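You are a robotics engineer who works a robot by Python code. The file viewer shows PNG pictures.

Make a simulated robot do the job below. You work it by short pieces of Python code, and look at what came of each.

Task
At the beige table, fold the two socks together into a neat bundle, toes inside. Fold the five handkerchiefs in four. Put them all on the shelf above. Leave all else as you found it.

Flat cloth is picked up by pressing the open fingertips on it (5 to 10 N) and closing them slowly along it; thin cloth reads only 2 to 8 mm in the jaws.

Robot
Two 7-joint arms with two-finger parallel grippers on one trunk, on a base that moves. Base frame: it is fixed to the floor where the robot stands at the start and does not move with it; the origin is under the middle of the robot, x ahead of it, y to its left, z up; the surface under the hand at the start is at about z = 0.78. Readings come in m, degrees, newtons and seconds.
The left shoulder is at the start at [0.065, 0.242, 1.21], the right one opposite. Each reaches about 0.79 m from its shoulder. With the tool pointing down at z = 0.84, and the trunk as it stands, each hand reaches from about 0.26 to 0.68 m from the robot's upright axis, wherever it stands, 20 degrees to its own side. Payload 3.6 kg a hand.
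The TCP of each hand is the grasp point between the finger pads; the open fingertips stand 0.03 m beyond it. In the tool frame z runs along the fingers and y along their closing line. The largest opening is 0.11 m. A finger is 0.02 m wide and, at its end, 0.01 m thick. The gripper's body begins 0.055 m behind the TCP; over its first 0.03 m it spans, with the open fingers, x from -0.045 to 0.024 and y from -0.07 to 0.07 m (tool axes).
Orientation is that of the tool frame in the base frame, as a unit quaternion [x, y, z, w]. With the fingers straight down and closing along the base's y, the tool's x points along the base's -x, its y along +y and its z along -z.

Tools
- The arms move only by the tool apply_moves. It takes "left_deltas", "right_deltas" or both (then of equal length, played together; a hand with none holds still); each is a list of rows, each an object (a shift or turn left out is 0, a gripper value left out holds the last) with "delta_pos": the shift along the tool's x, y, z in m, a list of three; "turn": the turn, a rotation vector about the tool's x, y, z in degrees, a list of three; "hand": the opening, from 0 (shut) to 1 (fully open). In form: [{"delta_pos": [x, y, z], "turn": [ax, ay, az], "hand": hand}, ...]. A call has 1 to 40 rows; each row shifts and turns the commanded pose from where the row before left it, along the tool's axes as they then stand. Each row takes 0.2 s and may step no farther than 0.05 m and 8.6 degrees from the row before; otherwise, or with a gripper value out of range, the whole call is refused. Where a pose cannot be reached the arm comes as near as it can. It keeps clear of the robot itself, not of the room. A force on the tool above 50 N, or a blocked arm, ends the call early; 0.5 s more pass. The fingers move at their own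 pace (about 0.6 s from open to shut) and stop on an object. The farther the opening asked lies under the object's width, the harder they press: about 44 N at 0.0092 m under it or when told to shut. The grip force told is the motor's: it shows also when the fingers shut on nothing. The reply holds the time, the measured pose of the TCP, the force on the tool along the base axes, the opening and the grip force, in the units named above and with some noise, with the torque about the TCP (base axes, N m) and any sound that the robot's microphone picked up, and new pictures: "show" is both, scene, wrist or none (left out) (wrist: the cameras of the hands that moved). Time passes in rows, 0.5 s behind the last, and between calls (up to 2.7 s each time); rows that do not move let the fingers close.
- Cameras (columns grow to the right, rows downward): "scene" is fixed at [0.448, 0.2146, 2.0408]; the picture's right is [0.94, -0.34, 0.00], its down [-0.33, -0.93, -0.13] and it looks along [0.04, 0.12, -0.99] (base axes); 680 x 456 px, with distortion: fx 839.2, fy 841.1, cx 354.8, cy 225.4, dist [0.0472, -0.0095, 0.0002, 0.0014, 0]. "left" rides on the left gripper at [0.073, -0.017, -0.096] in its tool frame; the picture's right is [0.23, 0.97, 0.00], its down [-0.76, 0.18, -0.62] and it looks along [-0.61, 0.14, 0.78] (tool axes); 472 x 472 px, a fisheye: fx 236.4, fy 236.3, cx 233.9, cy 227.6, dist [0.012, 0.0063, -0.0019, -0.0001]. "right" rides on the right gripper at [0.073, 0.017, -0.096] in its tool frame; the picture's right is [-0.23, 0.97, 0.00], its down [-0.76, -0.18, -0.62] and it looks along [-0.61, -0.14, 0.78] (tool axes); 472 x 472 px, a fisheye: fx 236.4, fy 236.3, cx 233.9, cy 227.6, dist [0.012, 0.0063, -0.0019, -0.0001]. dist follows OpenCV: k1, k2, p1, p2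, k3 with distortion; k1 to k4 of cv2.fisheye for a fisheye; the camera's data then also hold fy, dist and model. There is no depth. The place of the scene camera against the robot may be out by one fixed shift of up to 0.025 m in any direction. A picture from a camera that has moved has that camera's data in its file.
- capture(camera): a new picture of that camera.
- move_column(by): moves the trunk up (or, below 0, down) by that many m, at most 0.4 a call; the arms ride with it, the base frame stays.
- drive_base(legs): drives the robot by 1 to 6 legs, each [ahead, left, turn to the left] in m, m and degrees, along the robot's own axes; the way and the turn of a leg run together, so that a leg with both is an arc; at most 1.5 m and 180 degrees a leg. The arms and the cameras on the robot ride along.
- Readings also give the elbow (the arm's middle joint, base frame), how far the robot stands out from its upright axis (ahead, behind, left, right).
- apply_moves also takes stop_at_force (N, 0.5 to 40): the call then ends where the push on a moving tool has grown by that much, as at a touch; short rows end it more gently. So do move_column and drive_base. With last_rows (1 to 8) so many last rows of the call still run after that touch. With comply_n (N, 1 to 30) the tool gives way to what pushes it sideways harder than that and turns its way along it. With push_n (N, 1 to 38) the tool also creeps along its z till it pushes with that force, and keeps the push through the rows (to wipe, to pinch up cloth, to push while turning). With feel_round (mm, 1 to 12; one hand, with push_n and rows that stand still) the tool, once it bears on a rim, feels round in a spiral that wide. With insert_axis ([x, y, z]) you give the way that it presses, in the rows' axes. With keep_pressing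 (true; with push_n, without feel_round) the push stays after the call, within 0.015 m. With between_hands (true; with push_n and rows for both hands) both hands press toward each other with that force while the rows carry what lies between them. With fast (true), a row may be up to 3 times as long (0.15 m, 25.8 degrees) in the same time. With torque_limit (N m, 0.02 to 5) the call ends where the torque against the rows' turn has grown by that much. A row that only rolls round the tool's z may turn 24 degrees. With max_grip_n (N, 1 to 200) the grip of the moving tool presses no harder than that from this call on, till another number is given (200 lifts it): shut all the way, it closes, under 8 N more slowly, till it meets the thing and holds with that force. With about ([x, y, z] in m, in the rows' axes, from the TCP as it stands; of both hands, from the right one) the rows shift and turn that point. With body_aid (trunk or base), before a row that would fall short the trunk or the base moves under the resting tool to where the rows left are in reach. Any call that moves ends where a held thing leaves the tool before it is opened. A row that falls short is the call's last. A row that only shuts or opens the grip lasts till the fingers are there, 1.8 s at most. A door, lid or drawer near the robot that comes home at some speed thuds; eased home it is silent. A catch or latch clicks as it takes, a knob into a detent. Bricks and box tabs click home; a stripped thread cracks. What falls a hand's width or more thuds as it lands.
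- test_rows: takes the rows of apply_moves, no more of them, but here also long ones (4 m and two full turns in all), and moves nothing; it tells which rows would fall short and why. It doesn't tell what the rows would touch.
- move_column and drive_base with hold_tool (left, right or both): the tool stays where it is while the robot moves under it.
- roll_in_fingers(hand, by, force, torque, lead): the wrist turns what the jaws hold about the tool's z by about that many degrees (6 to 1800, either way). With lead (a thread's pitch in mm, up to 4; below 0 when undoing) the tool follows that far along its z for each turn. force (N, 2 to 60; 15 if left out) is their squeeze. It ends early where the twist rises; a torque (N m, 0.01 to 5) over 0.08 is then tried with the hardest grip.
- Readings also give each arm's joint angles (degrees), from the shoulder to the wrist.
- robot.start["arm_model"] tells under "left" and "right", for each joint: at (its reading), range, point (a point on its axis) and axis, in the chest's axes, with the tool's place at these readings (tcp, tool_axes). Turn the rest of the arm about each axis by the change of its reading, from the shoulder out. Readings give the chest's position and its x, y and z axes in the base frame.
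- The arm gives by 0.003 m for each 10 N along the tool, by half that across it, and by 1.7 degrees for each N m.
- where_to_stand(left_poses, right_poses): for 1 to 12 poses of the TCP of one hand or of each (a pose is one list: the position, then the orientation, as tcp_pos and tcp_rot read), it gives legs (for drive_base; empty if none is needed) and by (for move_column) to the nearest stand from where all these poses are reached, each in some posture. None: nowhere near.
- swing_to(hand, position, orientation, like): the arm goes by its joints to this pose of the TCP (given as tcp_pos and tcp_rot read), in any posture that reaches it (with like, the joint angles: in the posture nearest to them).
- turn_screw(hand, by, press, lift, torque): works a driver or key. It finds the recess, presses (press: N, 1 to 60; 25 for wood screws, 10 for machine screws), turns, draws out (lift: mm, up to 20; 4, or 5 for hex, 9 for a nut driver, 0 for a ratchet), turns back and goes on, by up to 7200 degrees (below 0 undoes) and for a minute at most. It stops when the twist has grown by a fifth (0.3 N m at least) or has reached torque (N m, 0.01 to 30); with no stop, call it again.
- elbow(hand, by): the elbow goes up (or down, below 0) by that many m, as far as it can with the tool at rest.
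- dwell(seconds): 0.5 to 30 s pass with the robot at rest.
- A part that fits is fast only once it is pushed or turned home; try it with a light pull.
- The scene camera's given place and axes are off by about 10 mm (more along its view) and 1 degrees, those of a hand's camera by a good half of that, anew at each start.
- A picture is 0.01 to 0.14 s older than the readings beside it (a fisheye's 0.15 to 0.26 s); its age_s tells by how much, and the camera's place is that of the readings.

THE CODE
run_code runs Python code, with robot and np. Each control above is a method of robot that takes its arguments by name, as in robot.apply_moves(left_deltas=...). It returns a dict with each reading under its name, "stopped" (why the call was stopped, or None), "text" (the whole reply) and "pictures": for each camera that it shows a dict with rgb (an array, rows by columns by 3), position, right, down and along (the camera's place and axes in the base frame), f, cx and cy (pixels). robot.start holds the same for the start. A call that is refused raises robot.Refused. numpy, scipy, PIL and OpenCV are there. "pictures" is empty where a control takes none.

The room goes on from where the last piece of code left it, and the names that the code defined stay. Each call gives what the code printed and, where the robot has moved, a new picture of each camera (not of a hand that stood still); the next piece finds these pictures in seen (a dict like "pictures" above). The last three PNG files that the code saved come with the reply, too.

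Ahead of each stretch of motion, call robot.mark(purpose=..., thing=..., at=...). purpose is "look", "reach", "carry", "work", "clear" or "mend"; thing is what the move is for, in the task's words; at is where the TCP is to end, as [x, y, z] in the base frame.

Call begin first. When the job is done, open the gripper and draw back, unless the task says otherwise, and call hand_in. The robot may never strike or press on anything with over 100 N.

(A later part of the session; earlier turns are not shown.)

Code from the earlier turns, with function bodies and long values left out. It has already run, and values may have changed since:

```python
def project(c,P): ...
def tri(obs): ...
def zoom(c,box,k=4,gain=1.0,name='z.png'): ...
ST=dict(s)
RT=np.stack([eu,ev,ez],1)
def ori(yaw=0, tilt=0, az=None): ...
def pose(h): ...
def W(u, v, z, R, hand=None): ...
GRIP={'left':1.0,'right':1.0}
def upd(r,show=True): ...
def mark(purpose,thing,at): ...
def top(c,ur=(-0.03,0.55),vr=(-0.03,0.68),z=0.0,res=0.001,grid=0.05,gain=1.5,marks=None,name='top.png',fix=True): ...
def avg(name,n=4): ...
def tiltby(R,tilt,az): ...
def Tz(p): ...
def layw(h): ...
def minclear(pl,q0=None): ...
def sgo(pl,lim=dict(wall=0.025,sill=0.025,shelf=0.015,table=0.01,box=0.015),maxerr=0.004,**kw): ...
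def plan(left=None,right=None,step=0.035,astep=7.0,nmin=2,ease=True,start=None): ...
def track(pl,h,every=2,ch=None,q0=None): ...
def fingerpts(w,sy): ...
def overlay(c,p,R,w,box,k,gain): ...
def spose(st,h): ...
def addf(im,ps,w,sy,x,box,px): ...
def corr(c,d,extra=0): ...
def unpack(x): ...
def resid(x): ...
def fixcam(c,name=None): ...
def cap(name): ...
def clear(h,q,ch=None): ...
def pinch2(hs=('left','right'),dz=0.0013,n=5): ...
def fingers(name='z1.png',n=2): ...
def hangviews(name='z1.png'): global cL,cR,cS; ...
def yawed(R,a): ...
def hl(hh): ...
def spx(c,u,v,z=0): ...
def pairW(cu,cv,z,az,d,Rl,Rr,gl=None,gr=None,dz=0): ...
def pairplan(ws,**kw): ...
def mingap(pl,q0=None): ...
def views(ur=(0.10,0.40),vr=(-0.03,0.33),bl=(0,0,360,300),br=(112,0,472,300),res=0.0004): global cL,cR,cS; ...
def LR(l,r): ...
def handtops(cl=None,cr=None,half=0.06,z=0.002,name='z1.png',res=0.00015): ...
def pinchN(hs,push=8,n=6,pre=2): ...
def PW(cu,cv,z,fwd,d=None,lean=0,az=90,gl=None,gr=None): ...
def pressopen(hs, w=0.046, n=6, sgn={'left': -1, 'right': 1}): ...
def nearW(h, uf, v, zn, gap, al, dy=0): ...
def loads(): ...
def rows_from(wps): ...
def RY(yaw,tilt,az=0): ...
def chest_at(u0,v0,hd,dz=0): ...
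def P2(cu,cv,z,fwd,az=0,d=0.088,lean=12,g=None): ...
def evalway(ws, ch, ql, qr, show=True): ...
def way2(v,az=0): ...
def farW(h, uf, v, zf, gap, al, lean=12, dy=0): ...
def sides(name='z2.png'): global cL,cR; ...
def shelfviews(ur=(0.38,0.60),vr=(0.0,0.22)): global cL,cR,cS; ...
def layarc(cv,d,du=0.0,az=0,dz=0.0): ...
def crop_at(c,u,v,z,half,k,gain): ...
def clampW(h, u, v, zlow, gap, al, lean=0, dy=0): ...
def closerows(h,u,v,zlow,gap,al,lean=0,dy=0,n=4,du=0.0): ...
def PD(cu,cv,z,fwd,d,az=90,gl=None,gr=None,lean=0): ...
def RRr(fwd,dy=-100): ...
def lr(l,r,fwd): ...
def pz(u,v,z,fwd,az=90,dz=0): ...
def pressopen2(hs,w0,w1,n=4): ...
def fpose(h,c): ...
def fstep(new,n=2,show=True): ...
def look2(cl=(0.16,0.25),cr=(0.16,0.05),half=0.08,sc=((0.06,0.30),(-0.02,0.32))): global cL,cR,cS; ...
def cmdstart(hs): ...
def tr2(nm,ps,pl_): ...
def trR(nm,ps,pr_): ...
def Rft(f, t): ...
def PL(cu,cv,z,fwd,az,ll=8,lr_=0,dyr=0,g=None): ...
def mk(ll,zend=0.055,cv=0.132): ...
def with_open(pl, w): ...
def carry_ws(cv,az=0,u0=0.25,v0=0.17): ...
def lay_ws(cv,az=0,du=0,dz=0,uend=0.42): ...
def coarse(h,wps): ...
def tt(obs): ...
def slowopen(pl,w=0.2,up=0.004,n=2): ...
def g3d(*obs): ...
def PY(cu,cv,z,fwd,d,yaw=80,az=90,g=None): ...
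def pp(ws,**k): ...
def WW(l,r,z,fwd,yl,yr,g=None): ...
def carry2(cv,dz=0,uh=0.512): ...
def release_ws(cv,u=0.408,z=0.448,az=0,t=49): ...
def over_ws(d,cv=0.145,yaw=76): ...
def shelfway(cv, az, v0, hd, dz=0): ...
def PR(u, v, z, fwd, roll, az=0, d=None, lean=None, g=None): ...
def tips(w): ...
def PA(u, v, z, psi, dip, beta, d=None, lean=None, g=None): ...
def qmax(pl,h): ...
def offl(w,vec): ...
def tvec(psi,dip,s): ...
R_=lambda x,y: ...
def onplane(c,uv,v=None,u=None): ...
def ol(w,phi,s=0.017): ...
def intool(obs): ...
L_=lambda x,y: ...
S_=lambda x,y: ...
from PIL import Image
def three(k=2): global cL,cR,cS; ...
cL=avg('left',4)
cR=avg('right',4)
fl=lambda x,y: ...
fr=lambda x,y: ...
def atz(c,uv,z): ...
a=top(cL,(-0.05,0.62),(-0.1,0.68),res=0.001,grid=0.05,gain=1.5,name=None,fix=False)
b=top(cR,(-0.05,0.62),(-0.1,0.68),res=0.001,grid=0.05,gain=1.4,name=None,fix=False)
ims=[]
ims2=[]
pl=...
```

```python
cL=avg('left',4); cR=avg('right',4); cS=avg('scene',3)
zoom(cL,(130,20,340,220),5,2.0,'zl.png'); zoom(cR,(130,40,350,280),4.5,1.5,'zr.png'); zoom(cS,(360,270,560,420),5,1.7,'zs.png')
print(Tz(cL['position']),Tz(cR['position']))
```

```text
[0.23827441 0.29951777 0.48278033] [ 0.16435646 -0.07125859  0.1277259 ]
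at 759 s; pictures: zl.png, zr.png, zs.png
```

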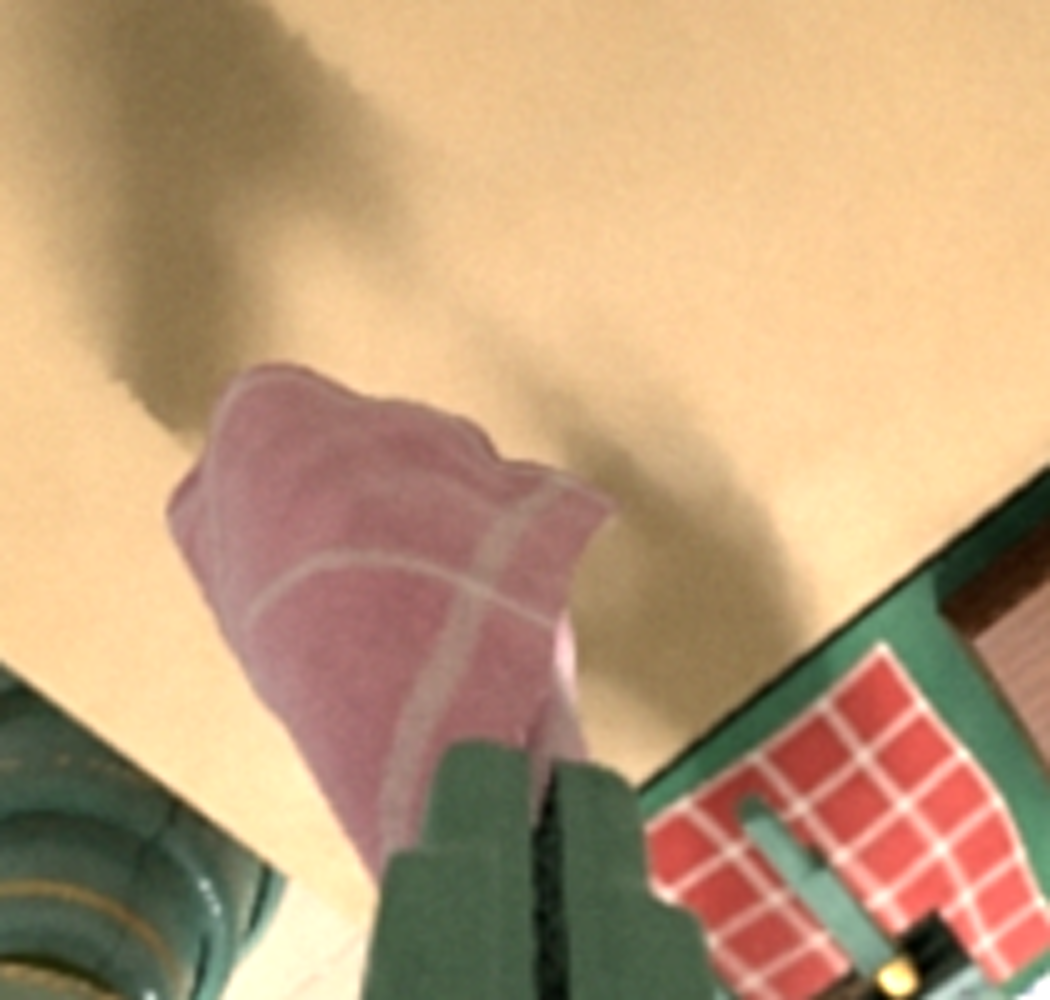

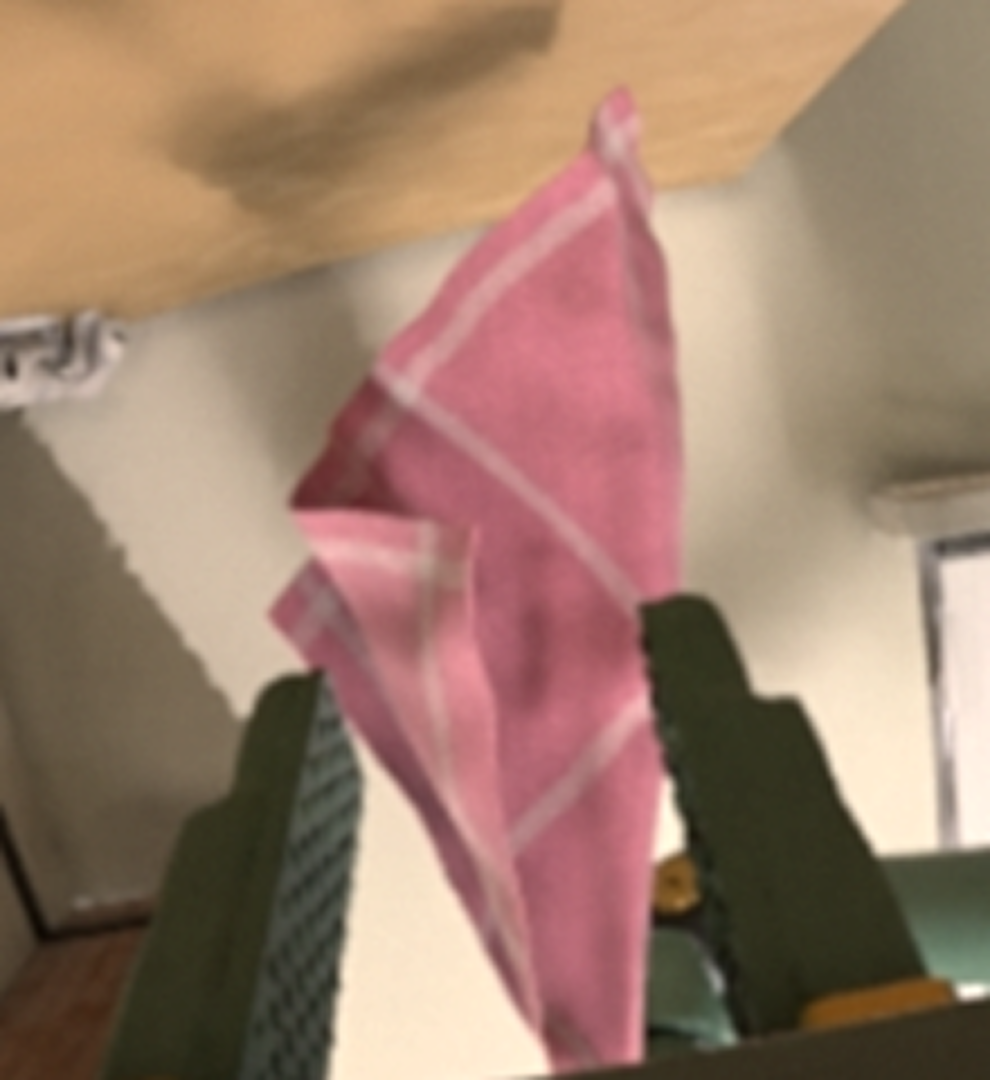

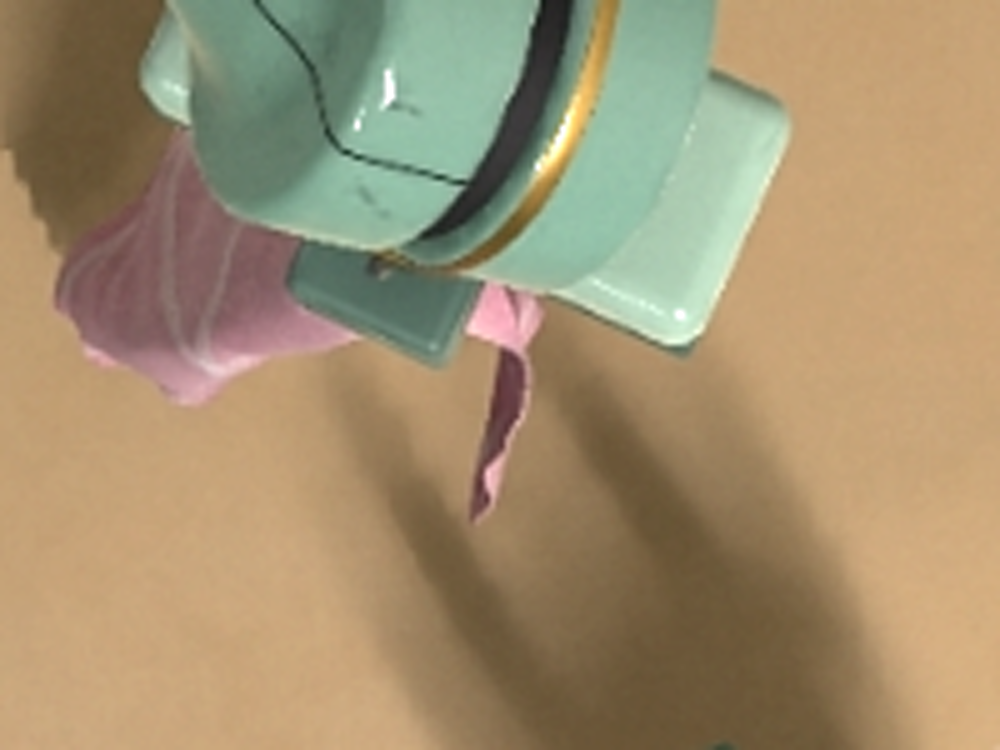

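```python
fl=lambda x,y:np.array([130+x/5-0.4,20+y/5-0.4]); fr=lambda x,y:np.array([130+x/4.5-0.39,40+y/4.5-0.39]); fs=lambda x,y:np.array([360+x/5-0.4,270+y/5-0.4])
print('B',tt([(cS,fs(473,521)),(cR,fr(475,525))]))
print('B3',tt([(cS,fs(473,521)),(cR,fr(475,525)),(cL,fl(520,733))]))
print('root',tt([(cS,fs(528,365)),(cR,fr(293,510))]))
print('A',tt([(cL,fl(613,510)),(cR,fr(268,612))]))
print('low',tt([(cS,fs(88,355)),(cR,fr(620,88))]))
B=tri([(cS,fs(473,521)),(cR,fr(475,525))])[0]
print((project(cL,B[None])[0]-[130,20])*5)
old=dict(cR=cR,cS=cS,cL=cL)
```

```text
B (array([0.1819, 0.1458, 0.149 ]), array([0.0012, 0.0012]))
B3 (array([0.1774, 0.1433, 0.152 ]), array([0.0061, 0.0046, 0.0096]))
root (array([0.2197, 0.1713, 0.1379]), array([0.0029, 0.0029]))
A (array([0.2364, 0.1781, 0.1611]), array([0.0004, 0.0004]))
low (array([0.1207, 0.2288, 0.0432]), array([0.0007, 0.0007]))
[535.13516816 684.95702105]
at 759 s; pictures: none, as the robot has not moved
```

```python
Bt=np.array([0.182,0.146,0.149]); Rg=ori(55,75); dz_=RT.T@Rg[:,2]; dx_=RT.T@Rg[:,0]; print(dz_,dx_)
tg=Bt+0.017*dz_-0.005*dx_+0.002*np.array([np.cos(np.radians(-35)),np.sin(np.radians(-35)),0]); pre=tg-0.04*dz_
print(tg,pre)
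pl=plan(right=[W(*pre,ori(60,75),0.31),W(*tg,Rg,0.31)],step=0.02,astep=6)
print(minclear(pl)); track(pl,'right',every=3)
mark('reach','pink handkerchief',pl['right']['p'][-1])
r=sgo(pl)
cL=avg('left',3); cR=avg('right',3); cS=avg('scene',3)
zoom(cL,(130,20,340,220),4,2.0,'zl.png'); zoom(cR,(150,80,330,280),5,1.5,'zr.png'); zoom(cS,(400,300,520,420),8,1.7,'zs.png')
```

```text
[ 0.55403229  0.79124012 -0.25881905] [-0.14845251 -0.21201215 -0.96592583]
[0.19379912 0.15936399 0.14942971] [0.17163782 0.12771439 0.15978247]
({'wall': (0.473, 'finger', 'right'), 'sill': (0.452, 'finger', 'right'), 'shelf': (0.208, 'body', 'right'), 'box': (0.135, 'body', 'right'), 'table': (0.082, 'cam', 'right')}, np.float64(0.00012086570580092575))
0 [ 30.  45. -44. 115. 123. -54. -51.] [-0.028 -0.346  0.989] 0.542 0.58 0.0
3 [ 24.  46. -48. 127.  85. -33. -27.] [-0.053 -0.349  0.981] 0.513 0.551 0.0
6 [  9.  29. -41. 132.  46. -43.   1.] [-0.109 -0.275  0.918] 0.473 0.508 0.0
9 [  7.  17. -41. 126.  36. -46.   2.] [-0.116 -0.216  0.896] 0.452 0.473 0.0
  | right joints allow a turn about the tool's z of: [70.0, -330.0]
  | stops so far: 1
left tip [0.2048 0.2297 0.3597] w 0.0015 F [0.3, -0.2, -0.1] elbowT [0.124 0.514 1.228] q [101, 38, -62, 117, 152, -134, -14]
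right tip [0.1935 0.16   0.1486] w 0.0344 F [0.3, 0.6, 0.2] elbowT [-0.116 -0.215  0.896] q [7, 17, -41, 126, 37, -46, 2]
at 761 s; pictures: scene, right, zl.png, zr.png, zs.png
```

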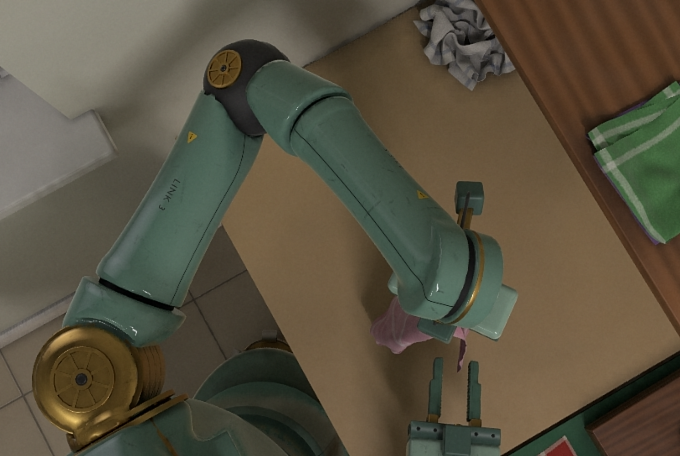

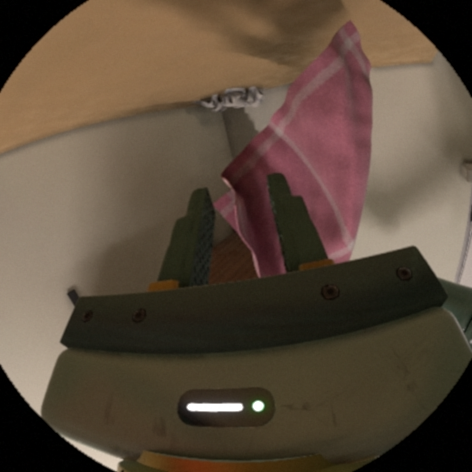

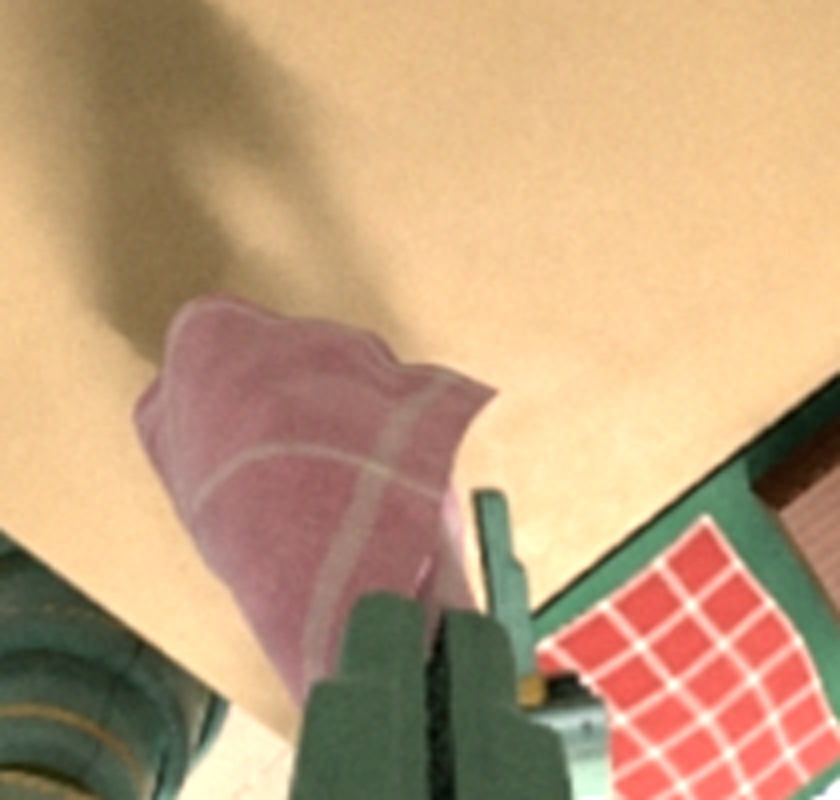

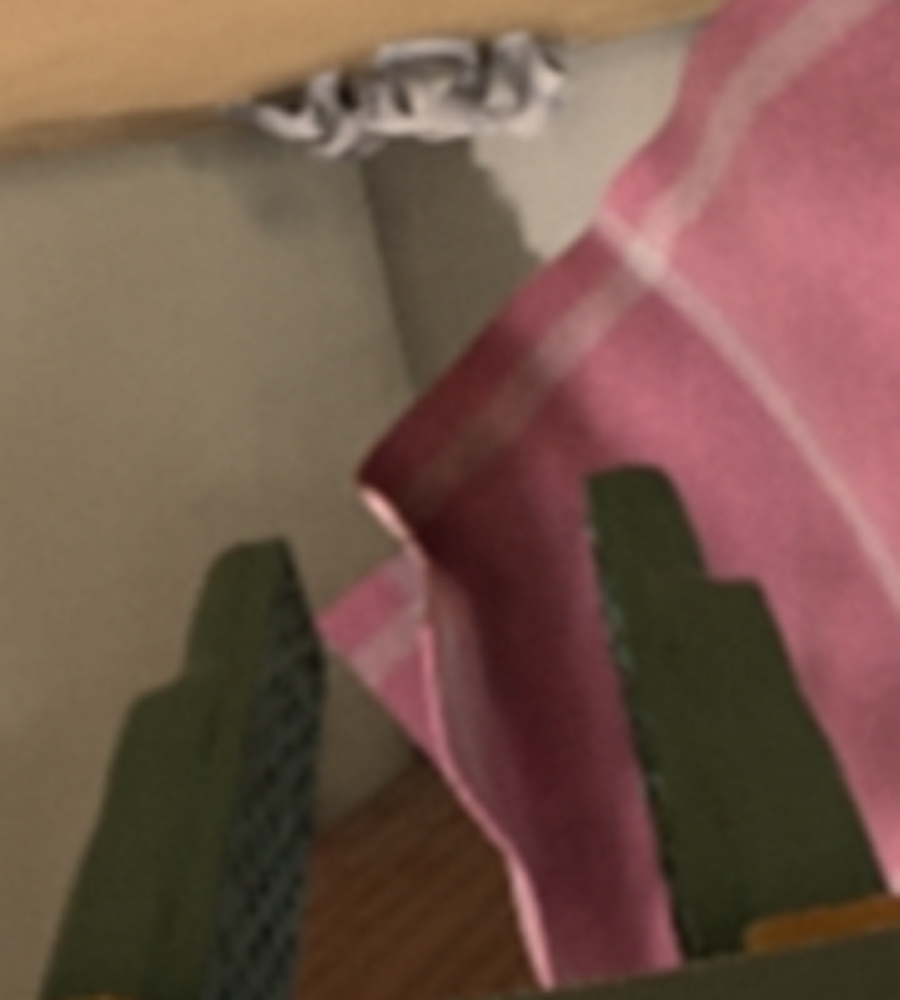

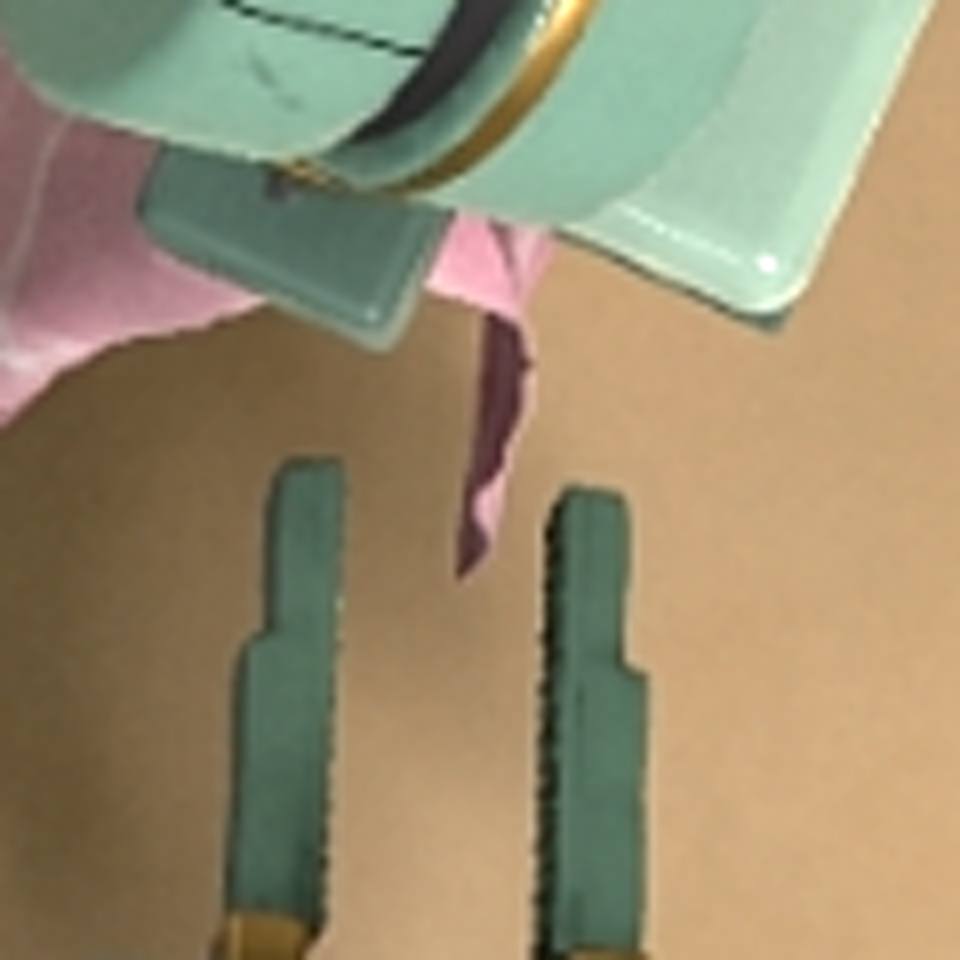

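```python
p,R0=pose('right'); tip0=p+0.03*R0[:,2]
fr=lambda x,y:np.array([150+x/5-0.4,80+y/5-0.4]); fs=lambda x,y:np.array([400+x/8-0.44,300+y/8-0.44])
for y in (590,620,650): print(intool([(cS,fs(458,582)),(cR,fr(427,y))]))
print('root',intool([(cS,fs(485,320)),(cR,fr(360,485))]))
# fingertip corners for reference
for x in (-0.01,0.01):
  for y in (-0.0172,0.0172):
    P=tip0+R0@np.array([x,y,0]); print(x,y,((project(cR,P[None])[0]-[150,80])*5).round(),((project(cS,P[None])[0]-[400,300])*8).round())
```

```text
(array([ 0.0061, -0.0022, -0.0144]), array([0.186, 0.146, 0.146]), array([0.0011, 0.0011]))
(array([ 0.0029, -0.0023, -0.0152]), array([0.187, 0.146, 0.15 ]), array([0.0005, 0.0005]))
(array([-0.0003, -0.0025, -0.0161]), array([0.187, 0.146, 0.153]), array([0.0001, 0.0001]))
root (array([ 0.0019, -0.0085,  0.0273]), array([0.215, 0.176, 0.14 ]), array([0.0032, 0.0032]))
-0.01 -0.0172 [331. 660.] [560. 474.]
-0.01 0.0172 [593. 610.] [345. 453.]
0.01 -0.0172 [288. 529.] [541. 503.]
0.01 0.0172 [568. 471.] [330. 482.]
at 761 s; pictures: none, as the robot has not moved
```

```python
mark('reach','pink handkerchief',pose('right')[0])
r=upd(robot.apply_moves(right_deltas=[{'delta_pos':[0,-0.001,0.001],'hand':0.15},{'delta_pos':[0,0,0],'hand':0.0}])); GRIP['right']=0.0
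print(ST['right_grasp_force'])
# plan the opening move (not run yet)
def openplan(d):
    return pp([(W(0.18,0.235,0.325,ori(-118,6,-60)),W(0.178,0.125,0.18,ori(62,52))),(W(0.145,0.243,0.275,ori(-92,0)),W(0.15,0.075,0.215,tiltby(ori(72,22),-8,0))),PY(0.12,0.147,0.24,-18,d,82,94)],step=0.03,astep=7)
pl=openplan(0.20); print(minclear(pl),mingap(pl),len(pl['left']['rows']))
tp={h:np.array([Tz(p+0.03*R[:,2]) for p,R in zip(pl[h]['p'],pl[h]['R'])]) for h in pl}
print(np.linalg.norm(tp['left']-tp['right'],axis=1).round(3)); track(pl,'right',every=3); track(pl,'left',every=3)
```

```text
| right joints allow a turn about the tool's z of: [70.0, -330.0]
  | stops so far: 1
left tip [0.2048 0.2297 0.3596] w 0.0015 F [0.3, -0.4, 0.0] elbowT [0.125 0.515 1.228] q [101, 38, -62, 117, 152, -134, -14]
right tip [0.1946 0.1594 0.1483] w 0.0015 F [0.2, 0.5, 0.4] elbowT [-0.115 -0.216  0.897] q [8, 18, -41, 126, 37, -46, 2]
43.9
({'wall': (0.048, 'upper', 'left'), 'sill': (0.157, 'upper', 'left'), 'shelf': (0.107, 'cam', 'left'), 'box': (0.164, 'body', 'right'), 'table': (0.067, 'upper', 'right')}, np.float64(0.00017219088295340317)) (0.087, 'body', 'body') 15
[0.223 0.218 0.208 0.197 0.188 0.18  0.175 0.173 0.174 0.176 0.179 0.183
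 0.188 0.193 0.198 0.2  ]
0 [  7.  17. -41. 126.  37. -46.   2.] [-0.115 -0.216  0.896] 0.459 0.486 0.0
3 [ 16.  19. -40. 134.  49. -75.  17.] [-0.071 -0.222  0.904] 0.471 0.504 0.0
6 [  34.   20.  -42.  136.   78. -109.   41.] [ 0.018 -0.231  0.942] 0.487 0.532 0.0
9 [  58.   24.  -51.  130.  114. -126.   61.] [ 0.102 -0.248  1.027] 0.502 0.548 0.0
12 [  76.   24.  -63.  120.  139. -132.   64.] [ 0.144 -0.242  1.104] 0.508 0.55 0.0
15 [  86.   21.  -72.  112.  156. -137.   61.] [ 0.161 -0.224  1.148] 0.509 0.545 0.0
0 [ 101.   38.  -62.  116.  152. -134.  -14.] [0.124 0.515 1.227] 0.17 0.065 0.0
3 [ 102.   40.  -68.  120.  150. -129.    0.] [0.119 0.522 1.233] 0.17 0.058 0.0
6 [ 104.   41.  -74.  125.  147. -124.   18.] [0.114 0.528 1.237] 0.17 0.052 0.0
9 [ 105.   42.  -80.  129.  143. -119.   34.] [0.112 0.529 1.237] 0.169 0.051 0.0
12 [ 104.   41.  -86.  129.  145. -116.   43.] [0.114 0.528 1.232] 0.167 0.052 0.0
15 [ 101.   42.  -88.  124.  150. -114.   43.] [0.112 0.532 1.216] 0.157 0.048 0.0001
at 761 s; pictures: scene, right
```

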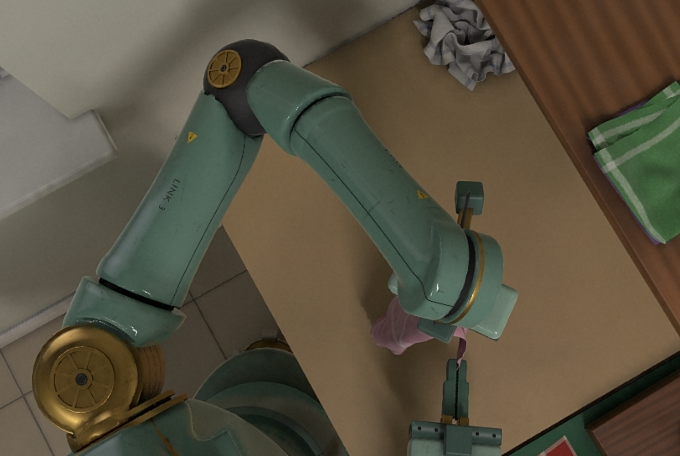

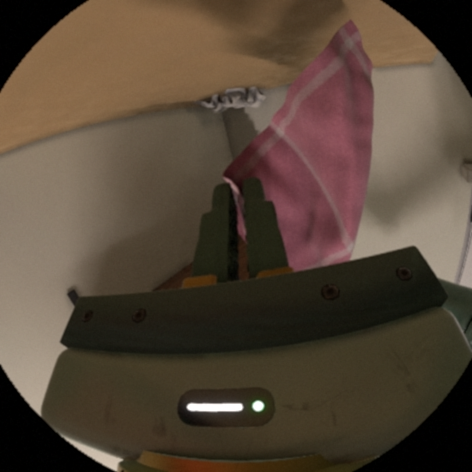

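```python
pl=pp([(W(0.18,0.235,0.33,ori(-118,6,-60)),W(0.178,0.12,0.18,ori(62,52))),(W(0.145,0.245,0.28,ori(-95,0)),W(0.15,0.065,0.215,tiltby(ori(74,22),-8,0))),PY(0.12,0.143,0.24,-18,0.212,86,93)],step=0.03,astep=7)
print(minclear(pl),mingap(pl))
mark('work','pink handkerchief',pl['right']['p'][-1])
r=sgo(pl)
cL=avg('left',3); cR=avg('right',3); cS=avg('scene',3)
zoom(cL,(80,20,380,260),3.4,2.0,'zl.png'); zoom(cR,(90,20,390,260),3.4,1.6,'zr.png'); zoom(cS,(300,260,500,456),5,1.7,'zs.png')
```

```text
({'wall': (0.047, 'upper', 'left'), 'sill': (0.155, 'upper', 'left'), 'shelf': (0.107, 'cam', 'left'), 'box': (0.164, 'body', 'right'), 'table': (0.069, 'upper', 'right')}, np.float64(7.151705593483115e-05)) (0.102, 'fore', 'fore')
  | left joints allow a turn about the tool's z of: [230.0, -180.0]
  | right joints allow a turn about the tool's z of: [180.0, -240.0]
  | stops so far: 1
left tip [0.1141 0.2489 0.2407] w 0.0015 F [0.3, -0.3, -0.2] elbowT [0.112 0.533 1.22 ] q [102, 42, -89, 124, 151, -114, 37]
right tip [0.1256 0.0374 0.2409] w 0.0014 F [0.0, 0.0, 0.3] elbowT [ 0.159 -0.238  1.161] q [89, 23, -74, 114, 154, -133, 54]
at 766 s; pictures: scene, right, left, zl.png, zr.png, zs.png
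```

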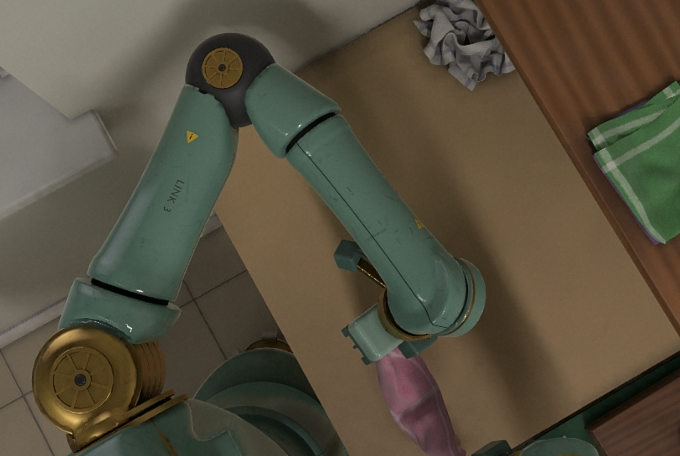

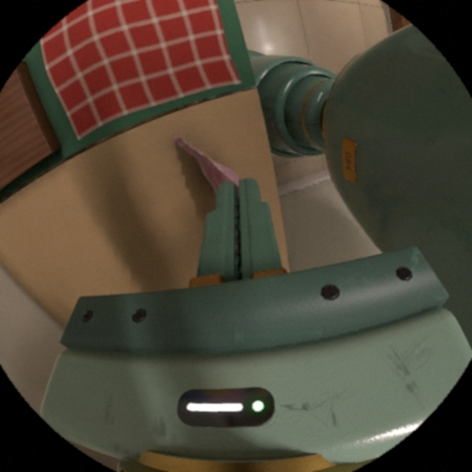

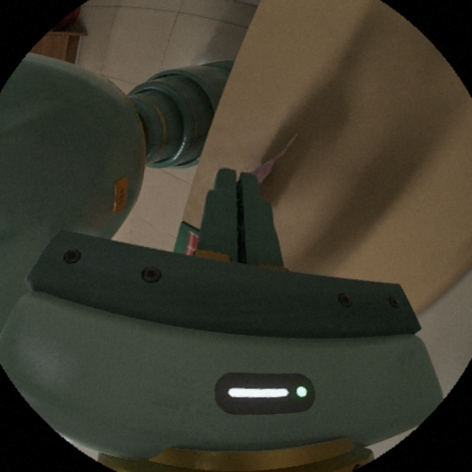

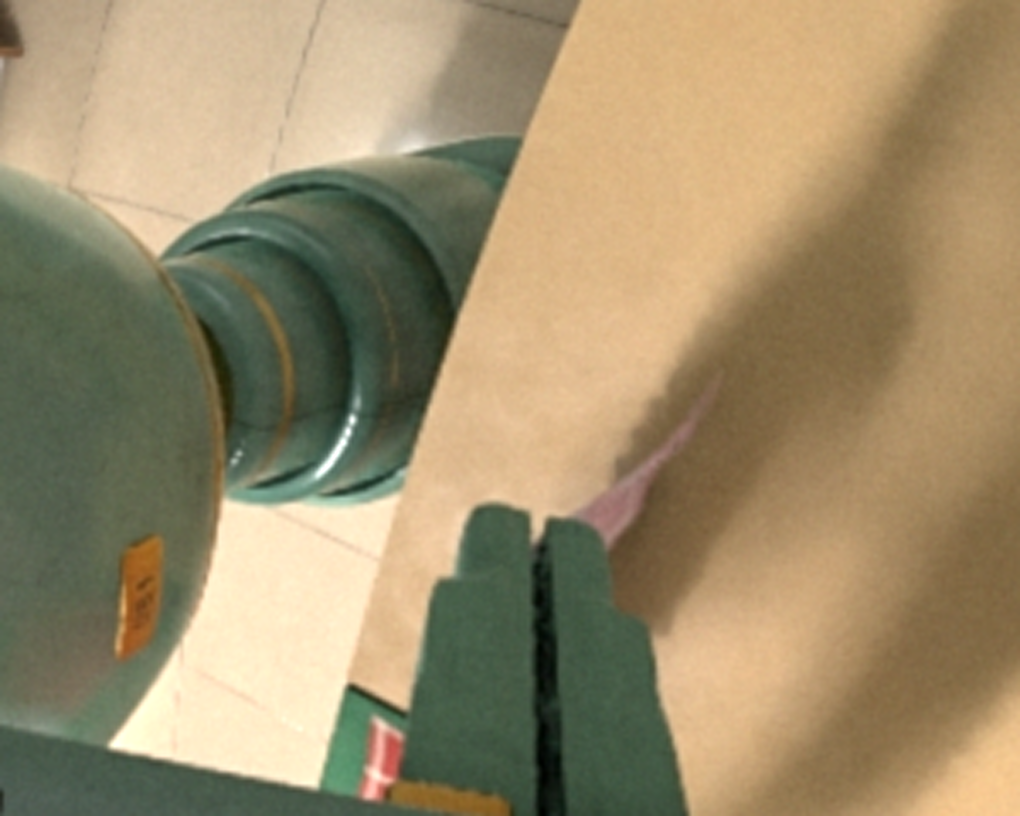

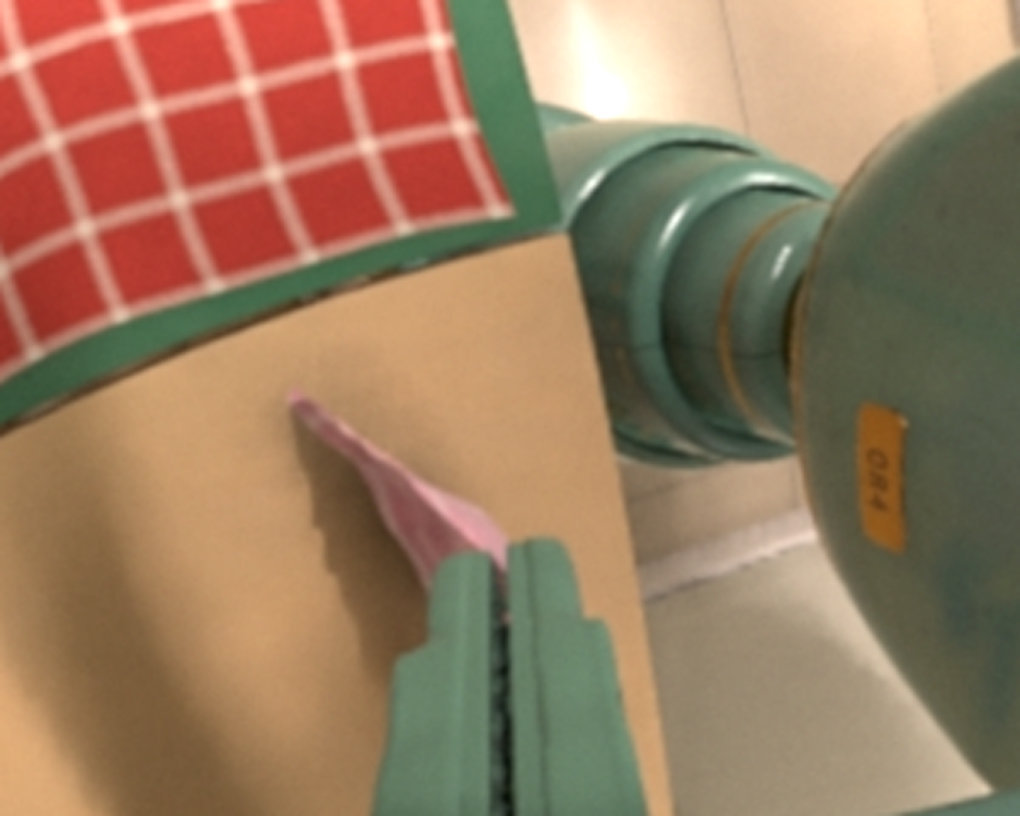

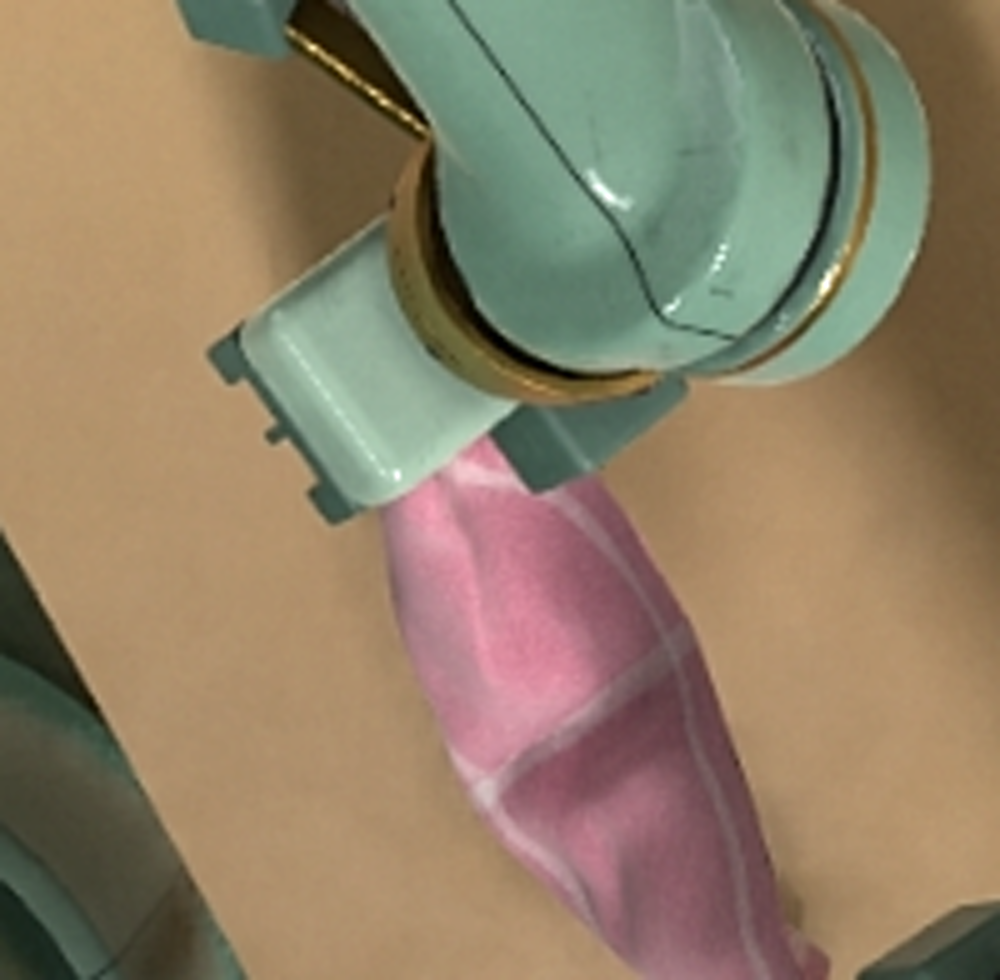

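```python
DG=0.226
pl=pp(over_ws(DG,cv=0.142,yaw=86),step=0.035); print(minclear(pl),mingap(pl),len(pl['left']['rows']))
track(pl,'left',every=3); track(pl,'right',every=3)
```

```text
({'wall': (0.038, 'upper', 'left'), 'sill': (0.082, 'upper', 'left'), 'shelf': (0.092, 'fore', 'right'), 'box': (0.041, 'finger', 'right'), 'table': (0.133, 'body', 'left')}, np.float64(1.8564842709952778e-05)) (0.101, 'fore', 'fore') 19
0 [ 102.   43.  -89.  124.  151. -114.   37.] [0.112 0.533 1.219] 0.159 0.047 0.0
3 [  97.   44.  -92.  127.  158. -113.   35.] [0.108 0.538 1.198] 0.143 0.042 0.0
6 [  86.   45.  -95.  134.  154. -106.   35.] [0.099 0.542 1.147] 0.108 0.038 0.0
9 [  78.   44.  -97.  130.  134. -104.   32.] [0.092 0.539 1.114] 0.088 0.041 0.0
12 [  79.   42.  -93.  121.  124. -107.   27.] [0.1   0.532 1.12 ] 0.097 0.048 0.0
15 [  78.   39.  -89.  110.  112. -106.   18.] [0.109 0.517 1.112] 0.103 0.063 0.0
18 [  75.   33.  -84.   94.  100. -101.    6.] [0.12  0.49  1.097] 0.114 0.09 0.0
0 [  89.   23.  -74.  114.  154. -133.   53.] [ 0.159 -0.237  1.161] 0.521 0.555 0.0
3 [  82.   26.  -75.  120.  159. -126.   56.] [ 0.148 -0.252  1.129] 0.516 0.567 0.0
6 [  68.   27.  -78.  127.  154. -119.   57.] [ 0.121 -0.255  1.063] 0.503 0.568 0.0
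9 [  62.   27.  -80.  123.  138. -123.   53.] [ 0.102 -0.257  1.033] 0.501 0.568 0.0
12 [  64.   26.  -76.  115.  128. -128.   46.] [ 0.112 -0.251  1.043] 0.512 0.568 0.0
15 [  62.   22.  -69.  103.  113. -131.   34.] [ 0.112 -0.233  1.033] 0.534 0.568 0.0
18 [  59.   16.  -61.   87.   94. -126.   16.] [ 0.112 -0.2    1.019] 0.564 0.568 0.0
at 766 s; pictures: none, as the robot has not moved
```

```python
mark('work','pink handkerchief',pl['right']['p'][-1])
r=sgo(pl)
look2(cl=(0.15,0.25),cr=(0.15,0.04),half=0.09,sc=((0.04,0.36),(-0.02,0.32)))
```

```text
| left joints allow a turn about the tool's z of: [170.0, -170.0]
  | right joints allow a turn about the tool's z of: [160.0, -180.0]
  | stops so far: 1
left tip [0.3056 0.255  0.058 ] w 0.0015 F [-0.2, 0.3, 0.1] elbowT [0.121 0.485 1.093] q [74, 32, -83, 91, 99, -100, 4]
right tip [0.3046 0.0284 0.0571] w 0.0013 F [-0.2, -0.1, 0.4] elbowT [ 0.114 -0.196  1.02 ] q [59, 15, -61, 85, 91, -123, 12]
at 770 s; pictures: scene, right, left, z1.png, top.png
```

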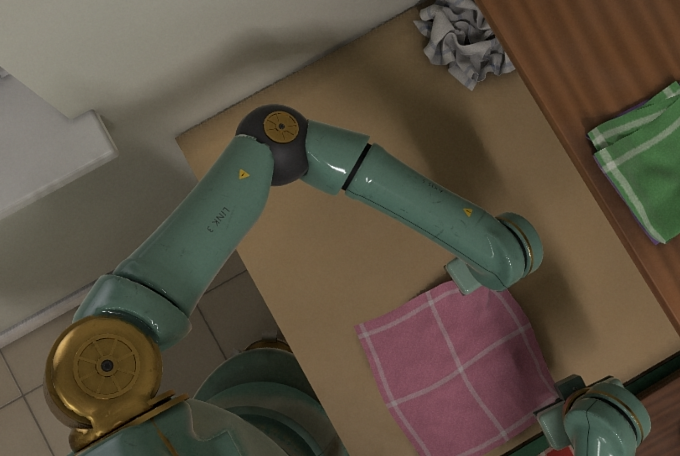

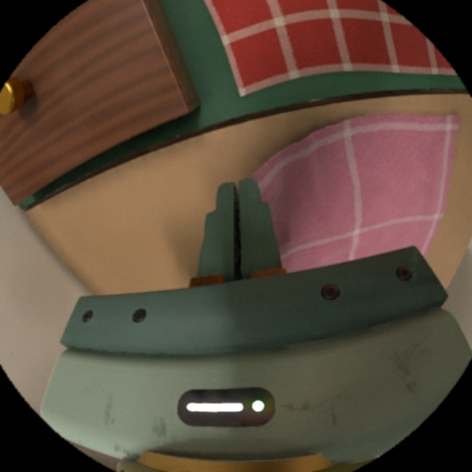

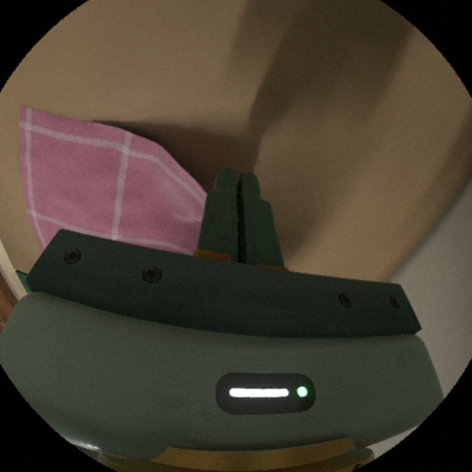

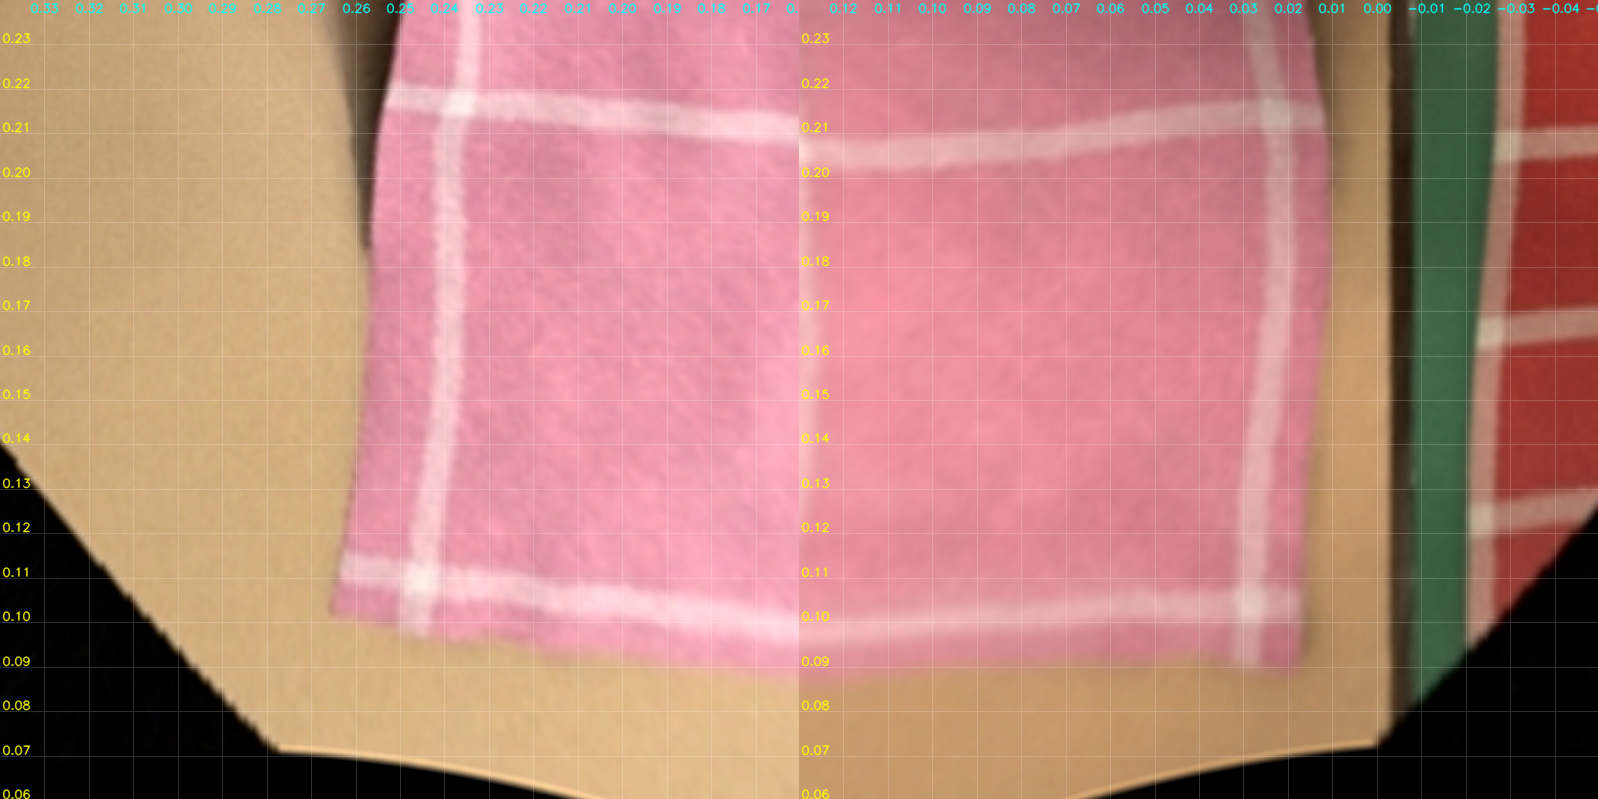

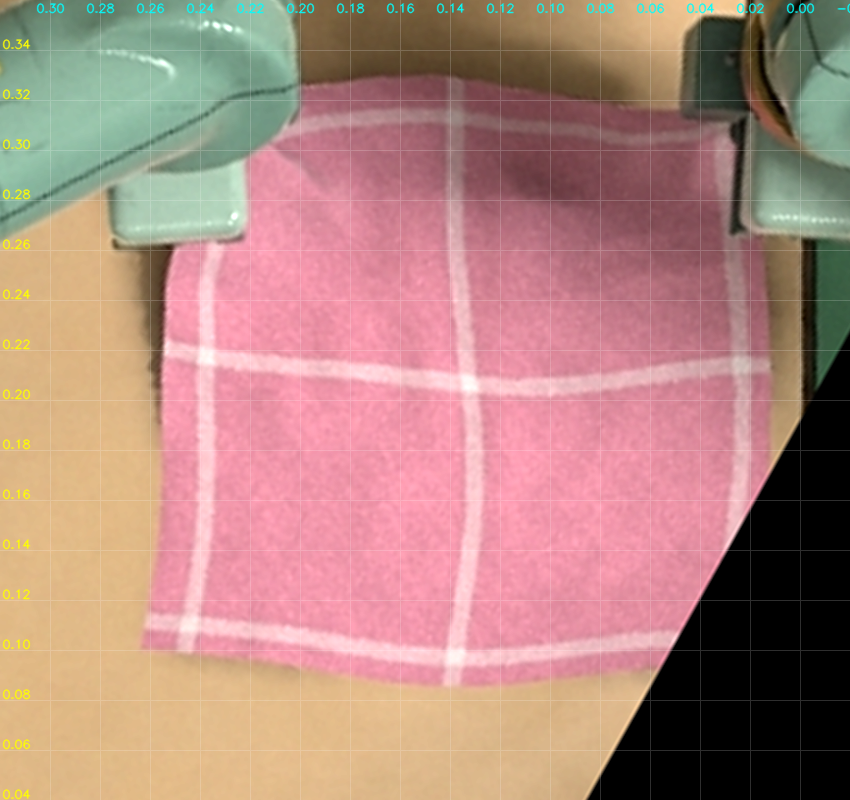

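```python
def tr(pl):
    r=robot.test_rows(**{h+'_deltas':d['rows'] for h,d in pl.items()}); return r['text']
for f in (20,30):
    ws=[WW((0.26,0.256),(0.256,0.027),0.066,f*0.3,-86,86),WW((0.20,0.257),(0.193,0.026),0.058,f*0.6,-86,86),WW((0.15,0.258),(0.141,0.025),0.04,f*0.85,-87,88),WW((0.118,0.258),(0.108,0.025),0.008,f,-88,90)]
    pl=pp(ws,step=0.03); print(f,minclear(pl),mingap(pl),len(pl['left']['rows'])); print(tr(pl)[:600])
    track(pl,'left',every=len(pl['left']['rows'])); track(pl,'right',every=len(pl['left']['rows']))
```

```text
20 ({'wall': (0.035, 'upper', 'left'), 'sill': (0.02, 'upper', 'left'), 'shelf': (0.092, 'fore', 'left'), 'box': (0.04, 'finger', 'right'), 'table': (0.063, 'body', 'left')}, np.float64(2.1741406044408377e-05)) (0.117, 'fore', 'fore') 9
every row is in reach
0 [  74.   32.  -83.   91.   99. -100.    4.] [0.121 0.485 1.092] 0.116 0.095 0.0
9 [  57.   45.  -99.  135.   56. -105.   41.] [0.043 0.544 1.04 ] 0.02 0.036 0.0
0 [  59.   15.  -61.   85.   91. -123.   12.] [ 0.115 -0.197  1.02 ] 0.57 0.569 0.0
9 [  40.   28.  -83.  129.   61. -127.   42.] [ 0.021 -0.262  0.957] 0.505 0.572 0.0
30 ({'wall': (0.035, 'upper', 'left'), 'sill': (0.007, 'upper', 'left'), 'shelf': (0.092, 'fore', 'left'), 'box': (0.04, 'finger', 'right'), 'table': (0.045, 'body', 'left')}, np.float64(4.4127526960538755e-05)) (0.117, 'fore', 'fore') 9
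right hand would fall short: row 8 (row 8: the arm would meet the robot's body; short by 0.011 m and 1.0 degrees; the last pose is in reach with the trunk moved by 0.05 m; with body_aid the robot looks for a place from which the rows are in reach)
0 [  74.   32.  -83.   91.   99. -100.    4.] [0.121 0.485 1.092] 0.116 0.095 0.0
9 [  53.   45. -103.  137.   41. -109.   46.] [0.03  0.543 1.025] 0.007 0.037 0.0
0 [  59.   15.  -61.   85.   91. -123.   12.] [ 0.115 -0.197  1.02 ] 0.57 0.569 0.0
9 [  38.   28.  -89.  130.   46. -127.   45.] [ 0.011 -0.263  0.951] 0.501 0.572 0.0
at 770 s; pictures: scene
```

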